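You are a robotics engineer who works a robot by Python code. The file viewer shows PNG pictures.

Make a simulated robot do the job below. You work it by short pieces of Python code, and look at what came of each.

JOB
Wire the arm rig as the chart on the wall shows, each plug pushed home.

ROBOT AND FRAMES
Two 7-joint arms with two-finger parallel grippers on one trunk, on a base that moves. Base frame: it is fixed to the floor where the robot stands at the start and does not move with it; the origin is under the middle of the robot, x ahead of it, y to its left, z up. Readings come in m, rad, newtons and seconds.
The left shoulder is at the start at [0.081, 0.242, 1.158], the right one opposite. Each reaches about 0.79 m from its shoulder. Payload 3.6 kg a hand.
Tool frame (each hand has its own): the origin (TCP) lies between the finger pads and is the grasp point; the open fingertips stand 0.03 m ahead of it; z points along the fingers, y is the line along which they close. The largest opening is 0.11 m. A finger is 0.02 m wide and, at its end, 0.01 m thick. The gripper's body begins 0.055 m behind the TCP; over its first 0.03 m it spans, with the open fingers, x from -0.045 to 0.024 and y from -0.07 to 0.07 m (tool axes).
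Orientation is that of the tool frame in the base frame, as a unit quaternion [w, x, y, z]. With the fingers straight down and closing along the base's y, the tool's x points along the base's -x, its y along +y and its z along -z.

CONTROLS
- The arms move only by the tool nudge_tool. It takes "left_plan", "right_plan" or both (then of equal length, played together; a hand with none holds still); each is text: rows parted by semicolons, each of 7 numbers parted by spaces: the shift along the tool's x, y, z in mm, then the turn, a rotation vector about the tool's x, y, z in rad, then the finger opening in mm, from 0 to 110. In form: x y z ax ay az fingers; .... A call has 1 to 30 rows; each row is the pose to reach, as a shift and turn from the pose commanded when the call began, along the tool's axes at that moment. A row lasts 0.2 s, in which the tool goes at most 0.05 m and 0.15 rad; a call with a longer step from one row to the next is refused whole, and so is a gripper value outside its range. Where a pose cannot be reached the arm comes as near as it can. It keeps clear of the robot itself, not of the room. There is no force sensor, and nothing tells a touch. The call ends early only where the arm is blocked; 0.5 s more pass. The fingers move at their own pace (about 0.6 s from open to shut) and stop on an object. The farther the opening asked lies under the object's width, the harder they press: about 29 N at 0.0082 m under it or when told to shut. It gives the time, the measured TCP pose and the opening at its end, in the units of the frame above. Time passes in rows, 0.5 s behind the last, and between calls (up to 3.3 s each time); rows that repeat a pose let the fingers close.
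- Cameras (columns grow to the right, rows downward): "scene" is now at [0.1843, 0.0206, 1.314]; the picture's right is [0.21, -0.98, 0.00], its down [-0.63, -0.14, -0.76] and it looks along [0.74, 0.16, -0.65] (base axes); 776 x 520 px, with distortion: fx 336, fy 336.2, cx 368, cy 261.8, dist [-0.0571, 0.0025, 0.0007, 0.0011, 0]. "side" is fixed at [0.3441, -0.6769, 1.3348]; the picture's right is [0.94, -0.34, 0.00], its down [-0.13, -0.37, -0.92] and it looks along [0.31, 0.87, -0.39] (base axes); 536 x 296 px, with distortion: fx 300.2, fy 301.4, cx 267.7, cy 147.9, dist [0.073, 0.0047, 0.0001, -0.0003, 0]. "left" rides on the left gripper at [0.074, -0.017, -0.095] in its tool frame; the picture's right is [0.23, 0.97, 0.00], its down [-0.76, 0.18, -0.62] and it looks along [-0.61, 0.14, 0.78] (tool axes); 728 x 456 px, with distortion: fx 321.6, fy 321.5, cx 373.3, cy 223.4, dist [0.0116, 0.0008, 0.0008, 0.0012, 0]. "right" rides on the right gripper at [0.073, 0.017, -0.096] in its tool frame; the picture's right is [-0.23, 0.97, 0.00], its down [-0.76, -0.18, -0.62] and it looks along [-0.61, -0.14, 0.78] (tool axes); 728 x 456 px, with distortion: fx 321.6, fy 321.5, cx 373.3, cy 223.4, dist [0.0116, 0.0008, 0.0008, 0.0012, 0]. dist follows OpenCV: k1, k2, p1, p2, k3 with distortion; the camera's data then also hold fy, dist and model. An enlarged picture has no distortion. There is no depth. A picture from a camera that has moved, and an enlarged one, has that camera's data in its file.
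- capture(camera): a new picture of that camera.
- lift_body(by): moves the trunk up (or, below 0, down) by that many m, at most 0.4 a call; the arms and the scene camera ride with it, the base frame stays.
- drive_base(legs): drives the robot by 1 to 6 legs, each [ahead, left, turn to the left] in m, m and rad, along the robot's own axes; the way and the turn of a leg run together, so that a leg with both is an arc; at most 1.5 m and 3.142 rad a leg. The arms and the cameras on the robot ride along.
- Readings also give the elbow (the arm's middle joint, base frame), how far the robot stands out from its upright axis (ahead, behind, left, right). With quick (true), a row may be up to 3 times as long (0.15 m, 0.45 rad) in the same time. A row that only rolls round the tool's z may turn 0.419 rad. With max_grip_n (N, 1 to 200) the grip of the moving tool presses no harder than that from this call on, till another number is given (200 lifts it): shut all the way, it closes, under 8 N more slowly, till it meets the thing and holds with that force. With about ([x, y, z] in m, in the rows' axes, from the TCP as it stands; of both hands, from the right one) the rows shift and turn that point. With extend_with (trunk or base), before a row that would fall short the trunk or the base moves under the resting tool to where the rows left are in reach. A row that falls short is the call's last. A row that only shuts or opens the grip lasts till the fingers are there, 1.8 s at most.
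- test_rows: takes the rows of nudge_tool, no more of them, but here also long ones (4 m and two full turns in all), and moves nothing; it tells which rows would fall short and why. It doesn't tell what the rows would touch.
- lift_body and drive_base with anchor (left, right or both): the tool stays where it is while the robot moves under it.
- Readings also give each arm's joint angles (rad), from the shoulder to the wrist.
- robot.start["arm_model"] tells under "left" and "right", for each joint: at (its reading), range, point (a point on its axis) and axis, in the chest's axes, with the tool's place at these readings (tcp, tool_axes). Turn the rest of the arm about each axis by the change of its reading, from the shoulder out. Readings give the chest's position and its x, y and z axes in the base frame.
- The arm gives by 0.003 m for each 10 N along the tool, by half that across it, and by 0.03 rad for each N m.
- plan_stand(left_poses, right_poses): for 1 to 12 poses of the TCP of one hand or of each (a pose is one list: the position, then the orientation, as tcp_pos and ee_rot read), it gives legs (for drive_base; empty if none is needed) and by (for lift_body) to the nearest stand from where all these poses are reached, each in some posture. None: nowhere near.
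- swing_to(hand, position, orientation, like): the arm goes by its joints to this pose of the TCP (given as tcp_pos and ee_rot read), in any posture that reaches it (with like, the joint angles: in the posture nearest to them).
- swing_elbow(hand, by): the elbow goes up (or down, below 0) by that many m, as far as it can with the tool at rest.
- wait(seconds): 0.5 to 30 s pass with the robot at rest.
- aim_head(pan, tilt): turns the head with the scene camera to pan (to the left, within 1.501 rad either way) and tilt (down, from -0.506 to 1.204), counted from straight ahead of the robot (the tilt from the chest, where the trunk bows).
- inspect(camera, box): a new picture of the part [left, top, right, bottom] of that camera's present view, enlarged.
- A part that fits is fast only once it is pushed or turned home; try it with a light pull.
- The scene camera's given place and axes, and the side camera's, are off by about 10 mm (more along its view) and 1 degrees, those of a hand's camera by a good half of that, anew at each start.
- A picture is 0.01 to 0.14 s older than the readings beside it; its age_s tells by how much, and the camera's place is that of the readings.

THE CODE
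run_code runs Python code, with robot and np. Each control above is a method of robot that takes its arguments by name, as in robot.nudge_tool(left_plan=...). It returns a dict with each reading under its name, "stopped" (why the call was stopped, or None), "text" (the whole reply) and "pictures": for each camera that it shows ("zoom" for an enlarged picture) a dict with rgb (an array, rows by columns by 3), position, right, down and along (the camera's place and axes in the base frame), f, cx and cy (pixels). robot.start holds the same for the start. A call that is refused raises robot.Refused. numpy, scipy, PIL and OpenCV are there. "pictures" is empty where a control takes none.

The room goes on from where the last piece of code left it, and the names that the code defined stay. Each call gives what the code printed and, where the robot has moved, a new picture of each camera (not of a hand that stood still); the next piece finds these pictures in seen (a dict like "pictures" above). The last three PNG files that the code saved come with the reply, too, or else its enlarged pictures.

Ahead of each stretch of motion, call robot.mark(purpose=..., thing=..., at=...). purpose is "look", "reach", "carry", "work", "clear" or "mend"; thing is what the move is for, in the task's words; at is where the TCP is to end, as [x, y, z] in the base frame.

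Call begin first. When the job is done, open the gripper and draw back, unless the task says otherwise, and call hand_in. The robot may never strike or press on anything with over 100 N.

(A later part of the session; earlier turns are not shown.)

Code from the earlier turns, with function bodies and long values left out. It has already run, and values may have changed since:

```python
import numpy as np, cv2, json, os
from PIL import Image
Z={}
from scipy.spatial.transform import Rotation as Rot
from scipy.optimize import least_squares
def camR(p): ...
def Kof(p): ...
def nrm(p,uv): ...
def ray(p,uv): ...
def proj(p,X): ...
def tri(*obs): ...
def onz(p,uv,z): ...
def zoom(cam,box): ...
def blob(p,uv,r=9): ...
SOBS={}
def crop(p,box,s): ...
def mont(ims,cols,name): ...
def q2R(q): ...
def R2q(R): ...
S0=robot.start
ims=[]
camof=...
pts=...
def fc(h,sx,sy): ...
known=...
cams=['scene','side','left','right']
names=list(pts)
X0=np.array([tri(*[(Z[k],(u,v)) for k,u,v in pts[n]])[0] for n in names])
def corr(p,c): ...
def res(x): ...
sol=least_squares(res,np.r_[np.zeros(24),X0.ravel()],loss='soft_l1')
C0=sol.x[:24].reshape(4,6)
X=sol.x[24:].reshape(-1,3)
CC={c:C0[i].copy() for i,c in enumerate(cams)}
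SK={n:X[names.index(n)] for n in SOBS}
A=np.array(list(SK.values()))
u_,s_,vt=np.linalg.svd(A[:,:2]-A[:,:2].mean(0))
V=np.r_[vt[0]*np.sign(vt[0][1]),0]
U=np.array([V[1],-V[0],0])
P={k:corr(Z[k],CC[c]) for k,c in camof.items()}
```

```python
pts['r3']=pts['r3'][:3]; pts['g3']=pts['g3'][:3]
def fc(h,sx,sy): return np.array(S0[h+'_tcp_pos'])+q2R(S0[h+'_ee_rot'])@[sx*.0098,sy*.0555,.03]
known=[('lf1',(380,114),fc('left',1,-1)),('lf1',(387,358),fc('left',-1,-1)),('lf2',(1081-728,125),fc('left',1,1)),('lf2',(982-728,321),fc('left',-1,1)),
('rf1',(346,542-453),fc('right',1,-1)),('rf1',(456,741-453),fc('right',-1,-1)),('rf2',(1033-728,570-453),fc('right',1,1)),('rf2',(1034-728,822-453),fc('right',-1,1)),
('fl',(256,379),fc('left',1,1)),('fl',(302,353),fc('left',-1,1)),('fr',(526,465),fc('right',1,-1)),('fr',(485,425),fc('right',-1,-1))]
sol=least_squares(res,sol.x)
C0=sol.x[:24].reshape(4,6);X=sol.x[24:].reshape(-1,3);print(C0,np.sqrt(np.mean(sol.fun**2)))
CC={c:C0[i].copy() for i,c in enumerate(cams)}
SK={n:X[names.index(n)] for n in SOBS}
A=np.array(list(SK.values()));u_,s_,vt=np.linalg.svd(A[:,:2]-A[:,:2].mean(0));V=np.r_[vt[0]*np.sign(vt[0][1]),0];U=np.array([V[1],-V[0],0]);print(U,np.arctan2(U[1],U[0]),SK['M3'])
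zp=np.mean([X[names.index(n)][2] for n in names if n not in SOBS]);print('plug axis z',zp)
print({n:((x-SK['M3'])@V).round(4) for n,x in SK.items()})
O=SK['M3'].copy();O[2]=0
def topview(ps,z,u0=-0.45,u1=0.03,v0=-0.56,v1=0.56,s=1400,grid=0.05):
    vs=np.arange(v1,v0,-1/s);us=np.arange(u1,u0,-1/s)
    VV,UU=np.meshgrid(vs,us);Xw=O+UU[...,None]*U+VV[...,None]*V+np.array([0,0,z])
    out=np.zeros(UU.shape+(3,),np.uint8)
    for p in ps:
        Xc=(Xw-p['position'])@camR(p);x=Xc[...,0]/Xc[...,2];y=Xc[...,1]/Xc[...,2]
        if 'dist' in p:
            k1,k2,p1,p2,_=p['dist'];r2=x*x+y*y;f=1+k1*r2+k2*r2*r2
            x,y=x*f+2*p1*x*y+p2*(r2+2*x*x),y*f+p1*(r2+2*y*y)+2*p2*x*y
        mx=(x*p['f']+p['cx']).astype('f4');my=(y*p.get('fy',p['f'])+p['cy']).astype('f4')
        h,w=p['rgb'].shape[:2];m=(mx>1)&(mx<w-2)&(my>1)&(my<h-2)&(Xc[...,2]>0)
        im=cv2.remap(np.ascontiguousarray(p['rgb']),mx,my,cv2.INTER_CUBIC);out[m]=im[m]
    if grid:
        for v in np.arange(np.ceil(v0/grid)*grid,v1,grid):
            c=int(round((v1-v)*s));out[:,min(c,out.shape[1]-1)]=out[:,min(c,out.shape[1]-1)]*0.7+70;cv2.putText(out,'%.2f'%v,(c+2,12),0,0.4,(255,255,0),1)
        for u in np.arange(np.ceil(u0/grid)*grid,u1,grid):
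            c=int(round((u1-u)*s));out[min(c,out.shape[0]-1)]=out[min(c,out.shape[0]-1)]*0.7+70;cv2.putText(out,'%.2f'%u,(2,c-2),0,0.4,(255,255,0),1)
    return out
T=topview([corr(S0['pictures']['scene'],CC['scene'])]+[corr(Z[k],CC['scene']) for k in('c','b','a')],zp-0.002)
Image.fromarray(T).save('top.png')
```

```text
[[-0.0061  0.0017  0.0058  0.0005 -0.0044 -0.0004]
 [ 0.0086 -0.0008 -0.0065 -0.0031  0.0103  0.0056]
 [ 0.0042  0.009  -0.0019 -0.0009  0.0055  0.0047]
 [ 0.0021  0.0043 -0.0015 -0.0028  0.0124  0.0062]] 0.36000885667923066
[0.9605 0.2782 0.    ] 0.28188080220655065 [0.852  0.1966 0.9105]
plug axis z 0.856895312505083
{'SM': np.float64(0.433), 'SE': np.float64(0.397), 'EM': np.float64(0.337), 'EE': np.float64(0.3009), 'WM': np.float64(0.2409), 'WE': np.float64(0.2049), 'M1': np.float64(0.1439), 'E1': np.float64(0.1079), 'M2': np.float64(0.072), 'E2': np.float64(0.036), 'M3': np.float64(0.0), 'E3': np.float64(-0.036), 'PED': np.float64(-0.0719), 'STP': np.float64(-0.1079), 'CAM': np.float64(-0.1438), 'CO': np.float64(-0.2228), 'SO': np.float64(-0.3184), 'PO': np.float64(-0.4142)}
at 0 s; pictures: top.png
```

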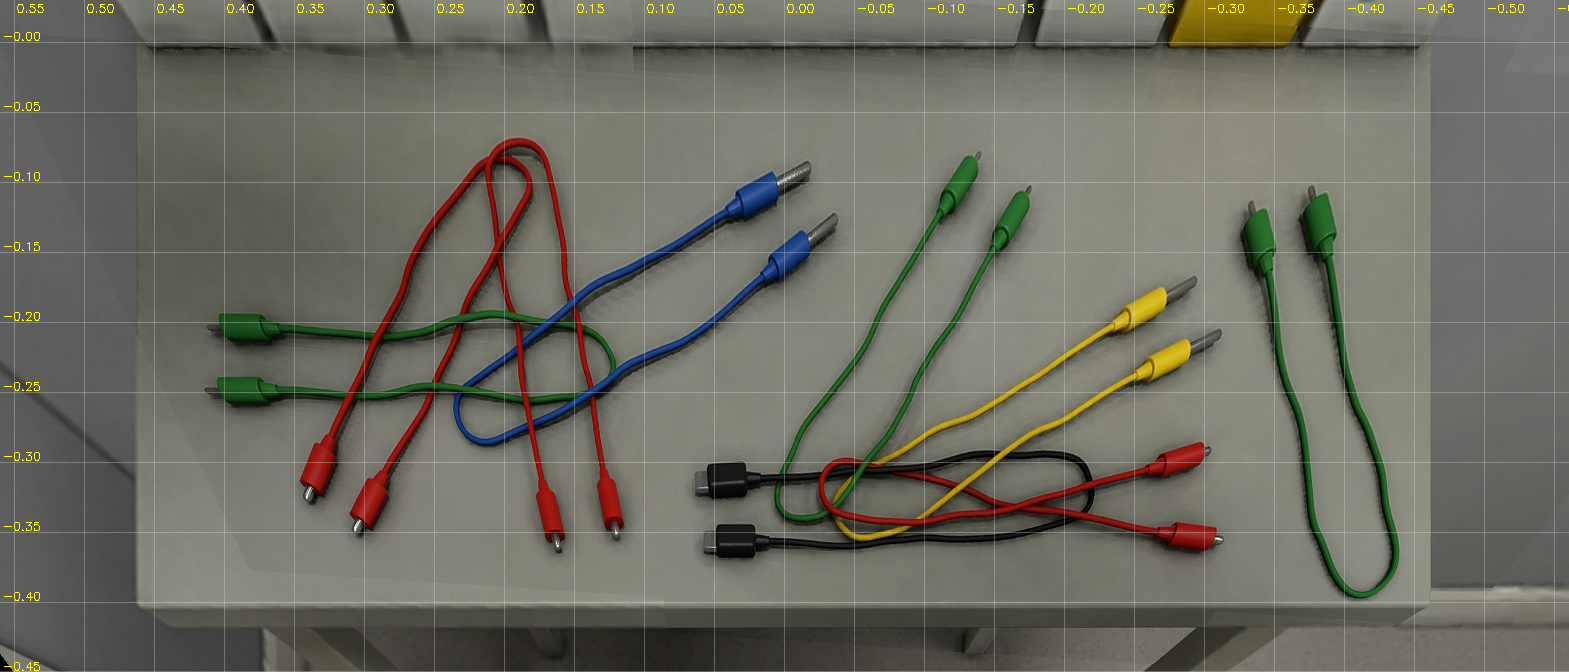

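```python
import shutil
print(shutil.which('gcc'), os.cpu_count())
Z['x1']=zoom('scene',[205,262,335,330]);Z['x2']=zoom('scene',[355,285,485,352]);Z['x3']=zoom('scene',[225,225,335,280]);Z['x4']=zoom('scene',[420,290,550,350])
Z['x5']=zoom('left',[285,70,405,150]);Z['x6']=zoom('left',[60,15,190,95])
print(mont([Z[k] for k in('x1','x3','x2','x4','x5','x6')],2,'m.png'))
```

```text
None 2
(519, 776)
at 0 s; pictures: m.png
```

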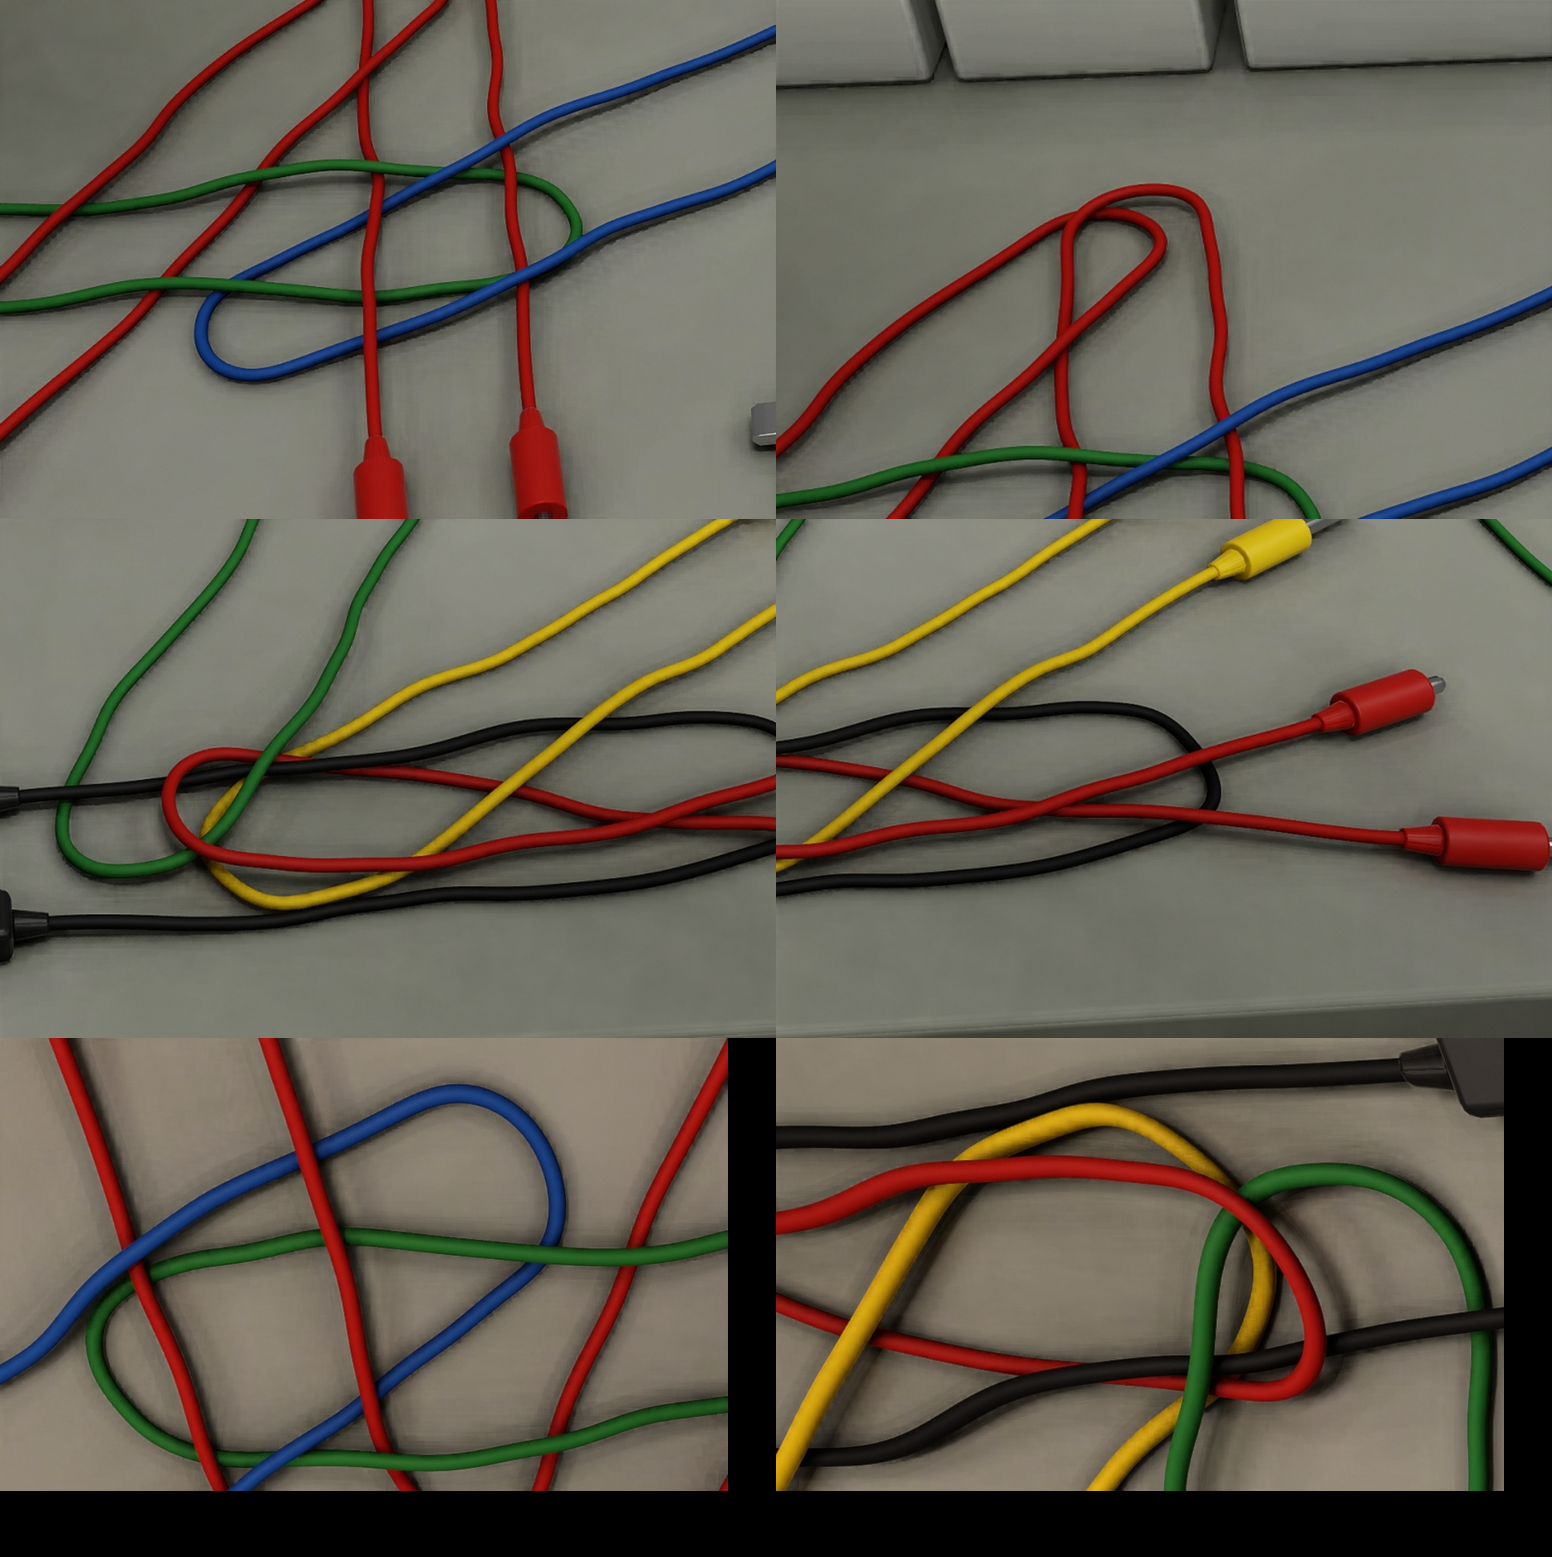

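```python
TR={'RA':[(311,495),(333,437),(355,395),(380,335),(403,290),(412,258),(440,215),(470,180),(490,160),(510,159),(529,175),(528,195),(497,255),(468,300),(460,325),(435,392),(425,415),(385,473),(359,528)],
'RB':[(558,545),(545,480),(530,420),(525,390),(520,335),(515,318),(505,290),(498,250),(488,190),(492,158),(505,145),(520,141),(543,152),(553,195),(565,250),(567,285),(578,320),(582,355),(590,392),(604,468),(616,535)],
'GL':[(215,327),(280,328),(380,336),(415,334),(460,319),(495,313),(520,318),(545,321),(578,325),(598,337),(607,357),(603,374),(586,386),(555,396),(525,399),(470,390),(435,385),(400,393),(355,396),(280,390),(215,390)],
'B':[(790,178),(728,210),(665,255),(610,278),(572,301),(545,321),(520,345),(470,385),(456,405),(462,430),(485,442),(528,424),(592,394),(625,367),(680,343),(720,315),(765,275),(820,230)],
'GM':[(976,158),(943,212),(890,295),(868,340),(800,432),(780,478),(778,500),(790,516),(815,518),(842,502),(866,468),(900,410),(925,362),(965,305),(997,250),(1027,192)],
'RC':[(1207,451),(1150,468),(1088,485),(1030,504),(1000,512),(915,520),(870,522),(832,512),(818,488),(823,465),(845,458),(872,461),(905,473),(965,485),(1000,503),(1030,509),(1075,515),(1158,531),(1220,540)],
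'Y':[(1178,291),(1115,325),(1040,375),(975,415),(935,428),(885,456),(852,474),(836,494),(837,512),(845,530),(862,538),(890,532),(915,520),(965,485),(1000,455),(1030,433),(1065,420),(1138,376),(1202,343)],
'K':[(698,484),(762,479),(782,478),(822,474),(860,471),(905,467),(960,457),(1000,455),(1060,454),(1083,465),(1090,485),(1088,505),(1075,520),(1030,535),(930,542),(860,548),(770,543),(706,541)],
'GR':[(1252,208),(1268,272),(1278,350),(1302,430),(1312,520),(1340,585),(1362,596),(1392,575),(1396,540),(1378,455),(1348,385),(1338,310),(1329,255),(1312,192)]}
def resamp(P,n):
    s=np.r_[0,np.cumsum(np.linalg.norm(np.diff(P,axis=0),axis=1))];t=np.linspace(0,s[-1],n)
    return np.c_[[np.interp(t,s,P[:,i]) for i in range(P.shape[1])]].T,s[-1]
CB={}
for n,l in TR.items():
    a=np.array(l,float);P=np.c_[0.03-a[:,1]/1400,0.56-a[:,0]/1400]  # (u,v)
    Q,L=resamp(P[1:-1],55);CB[n]=np.vstack([P[0],Q,P[-1]]);print(n,round(L,3))
def xings(A,B,same=False):
    a=A[:-1,None,:2];da=(A[1:]-A[:-1])[:,None,:2];b=B[None,:-1,:2];db=(B[1:]-B[:-1])[None,:,:2]
    cr=lambda p,q:p[...,0]*q[...,1]-p[...,1]*q[...,0]
    den=cr(da,db)+1e-18;s=cr(b-a,db)/den;t=cr(b-a,da)/den
    m=(s>=0)&(s<1)&(t>=0)&(t<1)
    return [(i+s[i,j],j+t[i,j],np.sign(den[i,j])) for i,j in zip(*np.nonzero(m)) if not same or j>i+1]
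cn=list(CB)
XL=[]
for i,a in enumerate(cn):
    for b in cn[i:]:
        for s,t,sg in xings(CB[a],CB[b],a==b):
            XL.append((a,b,s,t,sg));print(len(XL)-1,a,b,round(s,1),round(t,1),sg,CB[a][int(s)].round(3))
```

```text
RA 0.501
RB 0.508
GL 0.497
B 0.513
GM 0.506
RC 0.517
Y 0.506
K 0.496
GR 0.51
0 RA RA 5.4 7.6 1.0 [-0.249  0.305]
1 RA RA 17.1 19.0 1.0 [-0.147  0.261]
2 RA RA 43.0 45.0 1.0 [-0.21   0.234]
3 RA RA 51.8 53.3 1.0 [-0.277  0.264]
4 RA RB 25.9 25.8 1.0 [-0.089  0.215]
5 RA RB 35.8 18.7 -1.0 [-0.144  0.201]
6 RA GL 4.6 49.2 1.0 [-0.257  0.309]
7 RA GL 9.6 8.8 -1.0 [-0.215  0.291]
8 RA GL 41.6 15.3 1.0 [-0.192  0.228]
9 RA GL 47.1 42.7 -1.0 [-0.244  0.247]
10 RB RB 1.1 3.1 1.0 [-0.313  0.171]
11 RB RB 20.2 22.2 1.0 [-0.138  0.206]
12 RB RB 50.2 53.2 1.0 [-0.258  0.137]
13 RB RB 50.2 54.2 1.0 [-0.258  0.137]
14 RB RB 51.2 53.0 1.0 [-0.267  0.135]
15 RB GL 7.4 35.7 1.0 [-0.258  0.183]
16 RB GL 13.7 19.5 -1.0 [-0.202  0.191]
17 RB GL 44.1 24.6 1.0 [-0.203  0.147]
18 RB GL 48.5 30.7 -1.0 [-0.24   0.141]
19 RB B 5.5 34.0 -1.0 [-0.276  0.18 ]
20 RB B 11.5 19.7 1.0 [-0.221  0.188]
21 RB B 42.1 14.6 -1.0 [-0.184  0.152]
22 RB B 49.3 39.0 1.0 [-0.249  0.139]
23 GL GL 1.0 3.0 1.0 [-0.204  0.36 ]
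24 GL GL 1.1 5.1 1.0 [-0.204  0.36 ]
25 GL GL 1.9 6.1 1.0 [-0.204  0.36 ]
26 GL GL 3.0 5.0 1.0 [-0.206  0.342]
27 GL GL 3.6 6.0 1.0 [-0.206  0.342]
28 GL GL 12.2 14.0 1.0 [-0.207  0.259]
29 GL GL 36.7 38.1 1.0 [-0.255  0.187]
30 GL GL 46.0 48.0 1.0 [-0.251  0.277]
31 GL GL 50.5 52.5 1.0 [-0.252  0.314]
32 GL B 21.9 17.1 -1.0 [-0.198  0.179]
33 GL B 40.4 25.0 1.0 [-0.249  0.223]
34 B B 1.3 4.3 1.0 [-0.12  0.04]
35 B B 1.3 5.3 1.0 [-0.12  0.04]
36 B B 2.3 4.2 1.0 [-0.126  0.048]
37 B B 2.3 5.2 1.0 [-0.126  0.048]
38 B B 7.0 9.0 1.0 [-0.153  0.087]
39 B B 7.2 10.0 1.0 [-0.153  0.087]
40 B B 8.1 10.0 1.0 [-0.156  0.095]
41 B B 21.2 23.2 1.0 [-0.224  0.198]
42 B B 35.3 37.5 1.0 [-0.268  0.172]
43 B B 43.4 45.0 1.0 [-0.229  0.107]
44 GM GM 1.1 3.1 1.0 [-0.121 -0.114]
45 GM GM 1.2 4.1 1.0 [-0.121 -0.114]
46 GM GM 1.1 5.1 1.0 [-0.121 -0.114]
47 GM GM 1.1 6.1 1.0 [-0.121 -0.114]
48 GM GM 1.2 7.1 1.0 [-0.121 -0.114]
49 GM GM 4.1 7.1 1.0 [-0.145 -0.098]
50 GM GM 5.1 7.0 1.0 [-0.153 -0.093]
51 GM GM 13.1 16.1 1.0 [-0.218 -0.056]
52 GM GM 13.9 19.1 1.0 [-0.218 -0.056]
53 GM GM 14.0 16.0 1.0 [-0.225 -0.051]
54 GM GM 14.8 19.1 1.0 [-0.225 -0.051]
55 GM GM 16.5 19.1 1.0 [-0.24 -0.04]
56 GM GM 17.3 19.0 1.0 [-0.248 -0.034]
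57 GM GM 41.1 43.1 1.0 [-0.26  -0.084]
58 GM GM 45.1 47.1 1.0 [-0.227 -0.102]
59 GM GM 45.1 48.1 1.0 [-0.227 -0.102]
60 GM GM 51.1 53.1 1.0 [-0.181 -0.133]
61 GM GM 51.4 54.1 1.0 [-0.181 -0.133]
62 GM RC 31.5 25.5 1.0 [-0.335 -0.03 ]
63 GM RC 36.2 32.8 -1.0 [-0.301 -0.061]
64 GM Y 31.9 26.9 -1.0 [-0.335 -0.03 ]
65 GM Y 35.8 22.8 1.0 [-0.309 -0.055]
66 GM K 24.9 2.4 1.0 [-0.304 -0.   ]
67 GM K 35.3 9.0 -1.0 [-0.309 -0.055]
68 RC RC 1.1 4.1 1.0 [-0.304 -0.261]
69 RC RC 2.1 4.0 1.0 [-0.307 -0.252]
70 RC RC 7.4 9.4 1.0 [-0.32  -0.206]
71 RC RC 11.2 44.5 1.0 [-0.332 -0.17 ]
72 RC RC 16.7 18.0 1.0 [-0.339 -0.122]
73 RC RC 38.0 39.4 1.0 [-0.311 -0.1  ]
74 RC RC 50.7 52.1 1.0 [-0.34 -0.22]
75 RC Y 19.1 34.6 -1.0 [-0.341 -0.094]
76 RC Y 24.8 27.6 1.0 [-0.339 -0.047]
77 RC Y 33.1 22.2 -1.0 [-0.3   -0.064]
78 RC Y 40.1 39.3 1.0 [-0.316 -0.128]
79 RC K 5.7 27.9 1.0 [-0.314 -0.224]
80 RC K 28.5 5.6 -1.0 [-0.313 -0.026]
81 RC K 34.5 11.1 1.0 [-0.303 -0.073]
82 RC K 49.0 30.6 -1.0 [-0.337 -0.201]
83 Y Y 1.1 3.1 1.0 [-0.202 -0.236]
84 Y Y 1.2 5.2 1.0 [-0.202 -0.236]
85 Y Y 3.1 5.1 1.0 [-0.213 -0.221]
86 Y Y 35.2 37.2 1.0 [-0.34  -0.096]
87 Y Y 49.1 51.1 1.0 [-0.268 -0.205]
88 Y Y 49.3 53.3 1.0 [-0.268 -0.205]
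89 Y Y 49.7 54.2 1.0 [-0.268 -0.205]
90 Y Y 51.1 53.1 1.0 [-0.258 -0.221]
91 Y Y 51.4 54.1 1.0 [-0.258 -0.221]
92 Y K 23.7 8.4 1.0 [-0.304 -0.058]
93 Y K 42.8 19.6 -1.0 [-0.3   -0.148]
94 K K 20.5 22.5 1.0 [-0.295 -0.158]
95 K K 20.5 23.5 1.0 [-0.295 -0.158]
96 K K 35.4 41.4 1.0 [-0.352 -0.173]
97 K K 36.0 39.0 1.0 [-0.353 -0.164]
98 K K 36.4 41.5 1.0 [-0.353 -0.164]
99 K K 37.0 39.0 1.0 [-0.354 -0.155]
100 K K 37.5 41.6 1.0 [-0.354 -0.155]
101 K K 38.5 41.4 1.0 [-0.354 -0.146]
102 K K 39.5 41.5 1.0 [-0.355 -0.137]
103 K K 43.6 46.6 1.0 [-0.358 -0.1  ]
104 K K 44.6 46.5 1.0 [-0.358 -0.091]
105 K K 48.5 51.6 1.0 [-0.361 -0.054]
106 K K 48.6 52.6 1.0 [-0.361 -0.054]
107 K K 48.6 53.6 1.0 [-0.361 -0.054]
108 K K 48.6 54.6 1.0 [-0.361 -0.054]
109 K K 49.5 51.5 1.0 [-0.361 -0.045]
110 K K 49.6 52.5 1.0 [-0.361 -0.045]
111 K K 49.5 53.4 1.0 [-0.361 -0.045]
112 K K 49.5 54.4 1.0 [-0.361 -0.045]
113 GR GR 1.0 3.0 1.0 [-0.164 -0.346]
114 GR GR 1.0 4.0 1.0 [-0.164 -0.346]
115 GR GR 1.0 5.0 1.0 [-0.164 -0.346]
116 GR GR 2.0 4.0 1.0 [-0.174 -0.347]
117 GR GR 2.0 5.0 1.0 [-0.174 -0.347]
118 GR GR 3.0 5.0 1.0 [-0.183 -0.348]
119 GR GR 7.1 9.0 1.0 [-0.221 -0.353]
120 GR GR 9.1 11.1 1.0 [-0.239 -0.358]
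121 GR GR 14.6 16.6 1.0 [-0.284 -0.371]
122 GR GR 16.6 18.6 1.0 [-0.303 -0.373]
123 GR GR 22.2 24.9 1.0 [-0.358 -0.384]
124 GR GR 34.6 37.3 1.0 [-0.344 -0.435]
125 GR GR 34.6 38.2 1.0 [-0.344 -0.435]
126 GR GR 35.5 37.5 1.0 [-0.335 -0.433]
127 GR GR 35.5 38.5 1.0 [-0.335 -0.433]
128 GR GR 42.0 43.3 1.0 [-0.28  -0.418]
at 0 s; pictures: none, as the robot has not moved
```

```python
tops={4:'RB',5:'RA',6:'RA',7:'RA',8:'GL',9:'GL',15:'RB',16:'GL',17:'RB',18:'RB',19:'RB',20:'RB',21:'B',22:'B',32:'B',33:'GL',62:'RC',63:'GM',64:'GM',65:'GM',66:'K',67:'GM',71:'RC',75:'RC',76:'RC',77:'RC',78:'Y',79:'RC',80:'RC',81:'K',82:'RC',92:'K',93:'Y'}
XC=[(XL[i],t) for i,t in tops.items()]
import pickle
SV={n:float((x-SK['M3'])@V) for n,x in SK.items()}
pickle.dump((CB,XC,SV),open('lay.pkl','wb'))
open('rope.py','w').write('''
import numpy as np,pickle,cv2
from scipy.linalg import solveh_banded
from scipy.spatial import cKDTree
from scipy.optimize import lsq_linear
CB,XC,SV=pickle.load(open('lay.pkl','rb'));cn=list(CB);M=63;H=0.5/54
RAD=np.r_[[.007,.0075,.0075,.007,.004],[.0023]*53,[.004,.007,.0075,.0075,.007]]
MASS=np.r_[[1.2e-3]*4,4e-4,[2e-4]*53,4e-4,[1.2e-3]*4]
def init():
    X=[]
    for n in cn:
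        P=CB[n];d0=(P[0]-P[1]);d0/=np.linalg.norm(d0);d1=(P[-1]-P[-2]);d1/=np.linalg.norm(d1)
        Q=np.vstack([[P[1]+d0*H*k for k in(4,3,2,1)],P[1:-1],[P[-2]+d1*H*k for k in(1,2,3,4)]])
        X.append(np.c_[Q,np.where(RAD>.003,.0075,.0023)])
    X=np.array(X)
    for it in range(1500):
        z=X[...,2];z[:,5:-5]+=0.02*(z[:,4:-6]+z[:,6:-4]-2*z[:,5:-5])-2e-5;z[:]=np.maximum(z,RAD)
        for (a,b,s,t,sg),top in XC:
            ia,ib=cn.index(a),cn.index(b);s+=3;t+=3
            if top!=a: ia,ib,s,t=ib,ia,t,s
            i,j=int(s),int(t);f,g=s-i,t-j
            d=0.0058-(z[ia,i]*(1-f)+z[ia,i+1]*f-z[ib,j]*(1-g)-z[ib,j+1]*g)
            if d>0: z[ia,i:i+2]+=d/2;z[ib,j:j+2]-=d/2
    return X
def cross2(p,q):return p[...,0]*q[...,1]-p[...,1]*q[...,0]
class Sim:
    def __init__(s,X,EI=8e-6,mu=0.6,muc=0.5):
        s.x=X.reshape(-1,3).copy();s.v=np.zeros_like(s.x);s.n=len(X);s.w=np.tile(1/MASS,s.n);s.r=np.tile(RAD,s.n);s.dt=0.0015
        s.kb=EI/H**3*np.r_[[6,6,6,1.5],[1]*53,[1.5,6,6,6]];s.mu=mu;s.muc=muc
        s.ok=(np.arange(s.n*M-1)%M)!=M-1;s.k=0;s.tmax=np.zeros(s.n);s.T=np.zeros(s.n);s.sock={}
    def pairs(s):
        mid=(s.x[1:]+s.x[:-1])/2;idx=np.nonzero(s.ok)[0]
        p=cKDTree(mid[idx]).query_pairs(0.024,output_type='ndarray');a,b=idx[p[:,0]],idx[p[:,1]]
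        r=np.maximum(s.r[:-1],s.r[1:])
        m=((a//M!=b//M)|(np.abs(a-b)>5))&(np.linalg.norm(mid[a]-mid[b],axis=1)<r[a]+r[b]+H+0.003)
        s.a,s.b=a[m],b[m]
    def step(s,hold=None):
        dt=s.dt;x0=s.x.copy();X=x0.reshape(s.n,M,3)
        c=(X[:,2:]+X[:,:-2]-2*X[:,1:-1])*s.kb[None,:,None];F=np.zeros_like(X);F[:,2:]-=c;F[:,:-2]-=c;F[:,1:-1]+=2*c
        w=s.w;v=(s.v+dt*(F.reshape(-1,3)*w[:,None]+np.array([0,0,-9.81])*(w>0)[:,None]))*0.975
        sp=np.sqrt((v*v).sum(1));v*=np.minimum(1,0.8/(sp+1e-9))[:,None]
        x=x0+dt*v*(w>0)[:,None]
        if hold is not None: x[hold[0]]=hold[1]
        if s.k%3==0:s.pairs()
        s.k+=1;lam=0;a,b=s.a,s.b
        if len(a):
            d1=x0[a+1]-x0[a];d2=x0[b+1]-x0[b];r=x0[a]-x0[b]
            A=(d1*d1).sum(1);E=(d2*d2).sum(1);B=(d1*d2).sum(1);C=(d1*r).sum(1);Fq=(d2*r).sum(1)
            p=np.clip((B*Fq-C*E)/(A*E-B*B+1e-14),0,1);q=np.clip((B*p+Fq)/E,0,1);p=np.clip((B*q-C)/A,0,1)
            nn=r+d1*p[:,None]-d2*q[:,None];ds=np.sqrt((nn*nn).sum(1))+1e-9;nn/=ds[:,None]
            R=s.r[a]*(1-p)+s.r[a+1]*p+s.r[b]*(1-q)+s.r[b+1]*q
            m=ds<R+0.002;a,b,p,q,nn,R=a[m],b[m],p[m],q[m],nn[m],R[m]
            I=np.c_[a,a+1,b,b+1];Cf=np.c_[1-p,p,q-1,-q];WC=w[I]*Cf;den=(WC*Cf).sum(1)+1e-9
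        for it in range(3):
            d=x[1:]-x[:-1];L=np.sqrt((d*d).sum(1));t=d/L[:,None];ok=s.ok&(w[1:]+w[:-1]>0)
            ab=np.zeros((2,len(L)));ab[1]=np.where(ok,w[1:]+w[:-1]+2,1);ab[0,1:]=-(t[1:]*t[:-1]).sum(1)*w[1:-1]*(ok[1:]&ok[:-1])
            l=solveh_banded(ab,np.clip(L-H,-.002,.002)*ok,check_finite=False);g=t*l[:,None];x[:-1]+=g*w[:-1,None];x[1:]-=g*w[1:,None];lam=lam+l
            if len(a):
                rel=(x[I]*Cf[...,None]).sum(1);pen=np.maximum(R-(rel*nn).sum(1),0);act=pen>0
                cnt=np.bincount(I[act].ravel(),np.abs(Cf[act]).ravel(),len(x));sc=1/np.maximum(1,(cnt[I]*np.abs(Cf)).sum(1)/2)
                dr=((x[I]-x0[I])*Cf[...,None]).sum(1);dr-=nn*(dr*nn).sum(1)[:,None];dl=np.sqrt((dr*dr).sum(1))+1e-12
                imp=(nn*pen[:,None]-dr*np.minimum(1,s.muc*pen/dl)[:,None])*(sc/den)[:,None]
                for k in range(3): x[:,k]+=np.bincount(I.ravel(),(WC*imp[:,k:k+1]).ravel(),len(x))
            pen=np.maximum(s.r-x[:,2],0)*(x[:,0]>-0.405)*(np.abs(x[:,1])<0.46)*(x[:,2]>-0.005)*(w>0);x[:,2]+=pen
            dr=x[:,:2]-x0[:,:2];x[:,:2]-=dr*np.minimum(1,s.mu*pen/(np.sqrt((dr*dr).sum(1))+1e-12))[:,None]
            x[:,0]=np.where(w>0,np.minimum(x[:,0],-s.r),x[:,0])
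        s.v=(x-x0)/dt;s.x=x
        s.T=0.97*s.T+0.03*(np.r_[lam,0].reshape(s.n,M)[:,5:-6].max(1)/dt**2);s.tmax=np.maximum(s.tmax,s.T)
    def idx(s,c,e): i=cn.index(c)*M;return i+(np.arange(5) if e==0 else M-1-np.arange(5))
    def state(s,c,e):
        I=s.idx(c,e);P=s.x[I];d=P[0]-P[4];oth=np.ones(len(s.x),bool);i=cn.index(c)*M
        oth[(i+np.arange(12)) if e==0 else i+M-1-np.arange(12)]=False
        dd=np.linalg.norm(s.x[oth][:,None,:2]-P[None,:4,:2],axis=2).min()
        return P[1].copy(),np.arctan2(d[1],d[0]),dd
    def move(s,c,e,sock,via=(),h=0.075,turn=None):
        I=s.idx(c,e);P0=s.x[I].copy();p0,y0,dd=s.state(c,e);s.w[I]=0;s.tmax[:]=0
        if turn and np.sign(-y0)!=turn: y0-=turn*2*np.pi
        way=np.array([p0,p0+[0,0,0.04]]+[np.r_[q,h] for q in via]+([[-0.07,SV[sock],h],[-0.04,SV[sock],0.06],[-0.012,SV[sock],0.06]] if isinstance(sock,str) else [[sock[0],sock[1],0.04],[sock[0],sock[1],0.008]]))
        y1=0 if isinstance(sock,str) else sock[2]
        ss=np.r_[0,np.cumsum(np.linalg.norm(np.diff(way,axis=0),axis=1))];n=int(ss[-1]/0.0005);k=(1-np.arange(5))*H;e2=ss[-3] if isinstance(sock,str) else ss[-2]
        for t in np.linspace(0,ss[-1],n):
            p=np.array([np.interp(t,ss,way[:,i]) for i in range(3)]);y=y0+(y1-y0)*np.clip((t-0.03)/(e2-0.03),0,1)
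            Q=p+k[:,None]*[np.cos(y),np.sin(y),0];f=min(t/0.02,1);s.step((I,Q*f+(1-f)*(P0+p-p0)))
        if not isinstance(sock,str): s.w[I]=1/MASS[:5]
        for i in range(150):s.step()
        return p0,y0,dd,s.tmax.max(),s.T.max()
    def draw(s,sc=560,txt=''):
        im=np.full((int(.47*sc),int(.98*sc),3),170,np.uint8);f=lambda p:(int((0.49-p[1])*sc*8),int((0.02-p[0])*sc*8))
        col={'RA':(220,0,0),'RB':(255,110,60),'RC':(190,0,120),'GL':(0,130,0),'GM':(0,200,120),'GR':(110,190,0),'B':(0,60,230),'Y':(250,220,0),'K':(20,20,20)}
        cv2.rectangle(im,f((0,.46)),f((-.405,-.46)),(90,90,90),1,8,3)
        idx=np.nonzero(s.ok)[0]
        for i in idx[np.argsort(s.x[idx,2]+s.x[idx+1,2])]:
            cv2.line(im,f(s.x[i]),f(s.x[i+1]),col[cn[i//M]],max(2,int(min(s.r[i],s.r[i+1])*2*sc)),cv2.LINE_AA,3)
        cv2.putText(im,txt,(5,im.shape[0]-6),0,0.45,(0,0,0),1);return im
''')
import importlib,sys,time
sys.path.insert(0,os.getcwd())
import rope;importlib.reload(rope)
t=time.time();XI=rope.init();s=rope.Sim(XI)
for i in range(300):s.step()
print(time.time()-t);XI2=s.x.reshape(9,63,3).copy();np.save('x0.npy',XI2)
ims=[s.draw(800)]
t=time.time();print(s.move('B',0,'PED'),time.time()-t);ims.append(s.draw(800));print(s.move('B',1,'PO'));ims.append(s.draw(800))
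mont(ims,2,'m.png')
```

```text
1.284665584564209
(array([-0.1108,  0.0222,  0.0075]), np.float64(-0.8357069877725897), np.float64(0.04895655463507412), np.float64(0.09465012436415873), np.float64(0.03004846429861047)) 1.8581421375274658
(array([-0.1556, -0.0025,  0.0075]), np.float64(-0.94960906422811), np.float64(0.030318985400259648), np.float64(0.22582766704914708), np.float64(0.09078396014694576))
at 0 s; pictures: m.png
```

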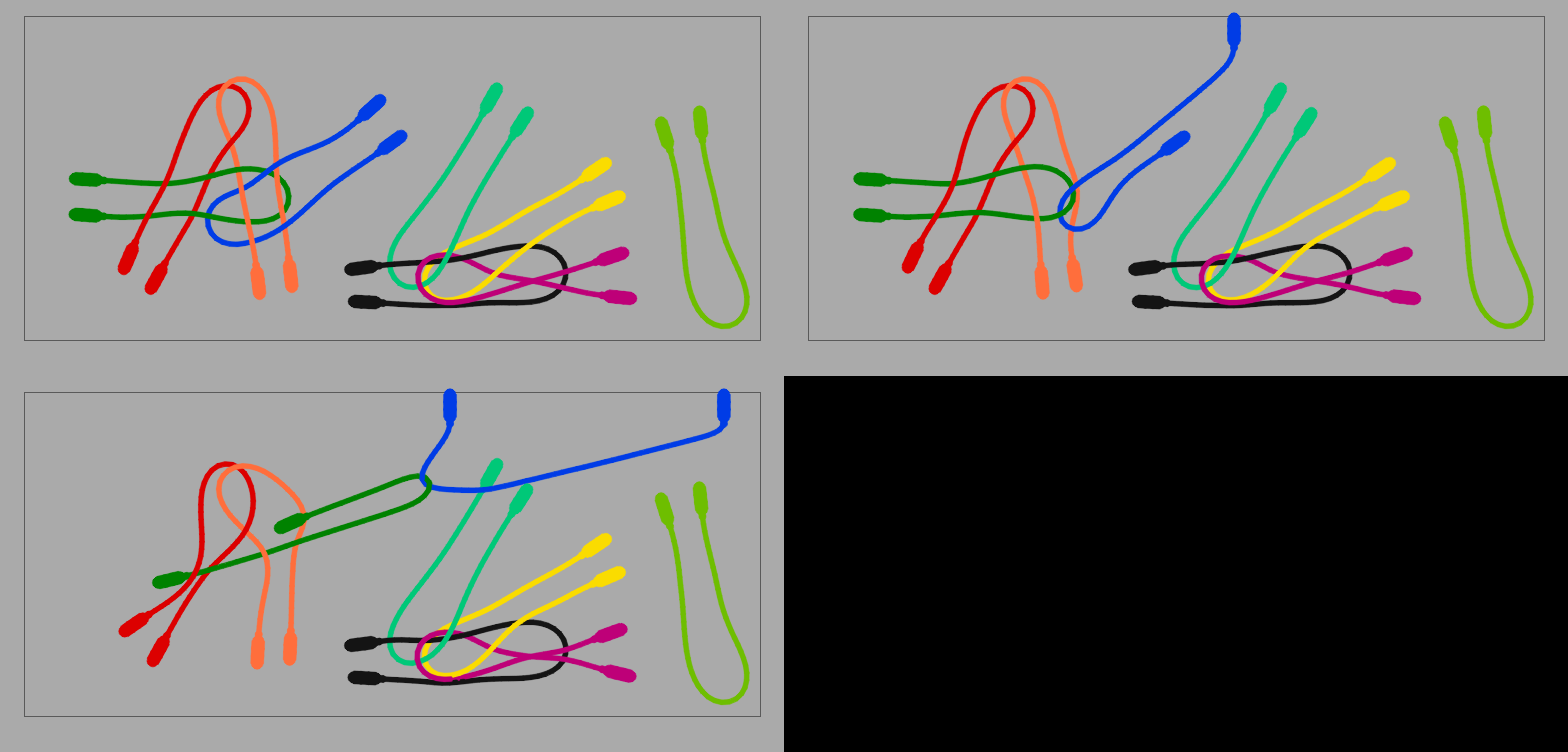

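```python
open('runplan.py','w').write('''
import os;os.environ['OMP_NUM_THREADS']='1';os.environ['OPENBLAS_NUM_THREADS']='1'
import sys,pickle,numpy as np,rope
from rope import *
from PIL import Image
def links(s):
    X=s.x.reshape(-1,M,3);out={}
    for i in range(9):
        for j in range(i+1,9):
            A,B=X[i],X[j];a=A[:-1,None];da=(A[1:]-A[:-1])[:,None];b=B[None,:-1];db=(B[1:]-B[:-1])[None]
            den=cross2(da,db)+1e-18;p=cross2(b-a,db)/den;q=cross2(b-a,da)/den;m=(p>=0)&(p<1)&(q>=0)&(q<1)
            dz=(a[...,2]+p*da[...,2])-(b[...,2]+q*db[...,2]);l=(np.sign(den)*np.sign(dz))[m].sum()/2
            if abs(l)>0.6: out[cn[i]+'-'+cn[j]]=float(l)
    return out
def run(name,plan,X0='x0.npy',fixed=(),**kw):
    s=Sim(np.load(X0),**kw);ims=[];log=[]
    for c,e in fixed: s.w[s.idx(c,e)]=0
    for mv in plan:
        c,e,k=mv[:3];p0,y0,dd,tm,te=s.move(c,e,k,**(mv[3] if len(mv)>3 else {}))
        log.append('%s%d>%s (%.2f,%.2f,%d) d%d T%.1f/%.1f'%(c,e,k,p0[0],p0[1],np.degrees(y0),dd*1000,tm,te));ims.append(s.draw(400,log[-1]))
    while len(ims)%4: ims.append(ims[0]*0)
    Image.fromarray(np.vstack([np.hstack(ims[i:i+4]) for i in range(0,len(ims),4)])).save('sim/'+name+'.png')
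    open('sim/'+name+'.txt','w').write(' | '.join(log)+'\\n'+str(links(s)))
if __name__=='__main__':
    for name,plan,kw in pickle.load(open(sys.argv[1],'rb')): run(name,plan,**kw)
''')
import subprocess
os.makedirs('sim',exist_ok=True)
def pp(txt):
    out=[]
    for t in txt.split():
        a,k=t.split('>');kw={}
        if '@' in k:
            k,v=k.split('@');kw['via']=[tuple(map(float,q.split(','))) for q in v.split(';')]
        out.append((a[:-1],int(a[-1]),k,kw))
    return out
def launch(plans,**kw):
    L=[(n,pp(t) if isinstance(t,str) else t,kw) for n,t in plans.items()];ps=[]
    for i in range(2):
        pickle.dump(L[i::2],open(f'job{i}.pkl','wb'));ps.append(subprocess.Popen([sys.executable,'runplan.py',f'job{i}.pkl']))
    return ps
plans={'A':'B0>PED GM0>E1 Y0>STP K0>CAM GM1>EE Y1>SO K1>CO RC0>M3 RC1>WM RB0>EM RB1>M1 RA0>SM RA1>M2 GL0>WE GL1>E3 B1>PO GR0>E2 GR1>SE',
'B':'B0>PED B1>PO GM0>E1 Y0>STP Y1>SO K0>CAM K1>CO GM1>EE GL0>E3 GL1>WE RC0>M3 RC1>WM RB0>EM RB1>M1 RA0>SM RA1>M2 GR0>E2 GR1>SE'}
ps=launch(plans);t=time.time()
for p in ps:p.wait()
print(time.time()-t)
for n in plans: print(n,open(f'sim/{n}.txt').read());shutil.copy(f'sim/{n}.png',f'{n}.png')
```

```text
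93.30597996711731
A B0>PED (-0.11,0.02,-47) d48 T0.1/0.0 | GM0>E1 (-0.10,-0.13,-29) d47 T0.1/0.0 | Y0>STP (-0.19,-0.26,-55) d39 T0.1/0.0 | K0>CAM (-0.32,0.04,121) d34 T0.2/0.0 | GM1>EE (-0.13,-0.17,-52) d15 T0.3/0.1 | Y1>SO (-0.23,-0.27,-78) d67 T0.2/0.1 | K1>CO (-0.36,0.03,88) d81 T0.1/0.1 | RC0>M3 (-0.26,-0.17,-152) d8 T0.1/0.0 | RC1>WM (-0.29,-0.19,-151) d83 T0.3/0.1 | RB0>EM (-0.34,0.17,-175) d41 T0.1/0.1 | RB1>M1 (-0.33,0.13,-174) d71 T0.1/0.1 | RA0>SM (-0.29,0.32,143) d27 T0.1/0.1 | RA1>M2 (-0.33,0.30,149) d73 T0.1/0.1 | GL0>WE (-0.20,0.38,83) d43 T0.1/0.1 | GL1>E3 (-0.25,0.38,93) d82 T0.1/0.1 | B1>PO (-0.15,0.01,-38) d37 T0.3/0.2 | GR0>E2 (-0.14,-0.34,17) d43 T0.2/0.1 | GR1>SE (-0.13,-0.39,-23) d70 T0.2/0.1
{'RA-RB': -1.0, 'RB-GL': 1.5, 'GL-B': 1.0, 'GM-Y': 1.0, 'RC-Y': -1.0, 'RC-K': -1.0, 'Y-K': -1.0}
B B0>PED (-0.11,0.02,-47) d48 T0.1/0.0 | B1>PO (-0.16,-0.00,-54) d30 T0.2/0.1 | GM0>E1 (-0.10,-0.13,-29) d8 T0.3/0.1 | Y0>STP (-0.19,-0.26,-56) d40 T0.1/0.1 | Y1>SO (-0.23,-0.28,-65) d66 T0.1/0.1 | K0>CAM (-0.30,0.00,115) d57 T0.2/0.1 | K1>CO (-0.36,0.04,86) d83 T0.1/0.1 | GM1>EE (-0.14,-0.16,-78) d20 T0.3/0.1 | GL0>E3 (-0.16,0.13,128) d7 T0.1/0.1 | GL1>WE (-0.22,0.24,123) d8 T0.1/0.1 | RC0>M3 (-0.25,-0.21,-134) d14 T0.1/0.1 | RC1>WM (-0.25,-0.19,-141) d83 T0.4/0.1 | RB0>EM (-0.30,0.16,173) d36 T0.1/0.1 | RB1>M1 (-0.32,0.13,177) d83 T0.1/0.1 | RA0>SM (-0.26,0.29,145) d26 T0.2/0.1 | RA1>M2 (-0.31,0.28,152) d83 T0.1/0.1 | GR0>E2 (-0.14,-0.34,17) d43 T0.1/0.1 | GR1>SE (-0.13,-0.39,-22) d70 T0.1/0.1
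{'RA-RB': -1.0, 'RA-GL': 1.5, 'RB-GL': 1.5, 'GL-B': 1.0, 'B-GM': -1.0, 'GM-Y': 1.0, 'RC-Y': -1.0, 'RC-K': -1.0, 'Y-K': -1.0}
at 0 s; pictures: A.png, A.png, B.png
```

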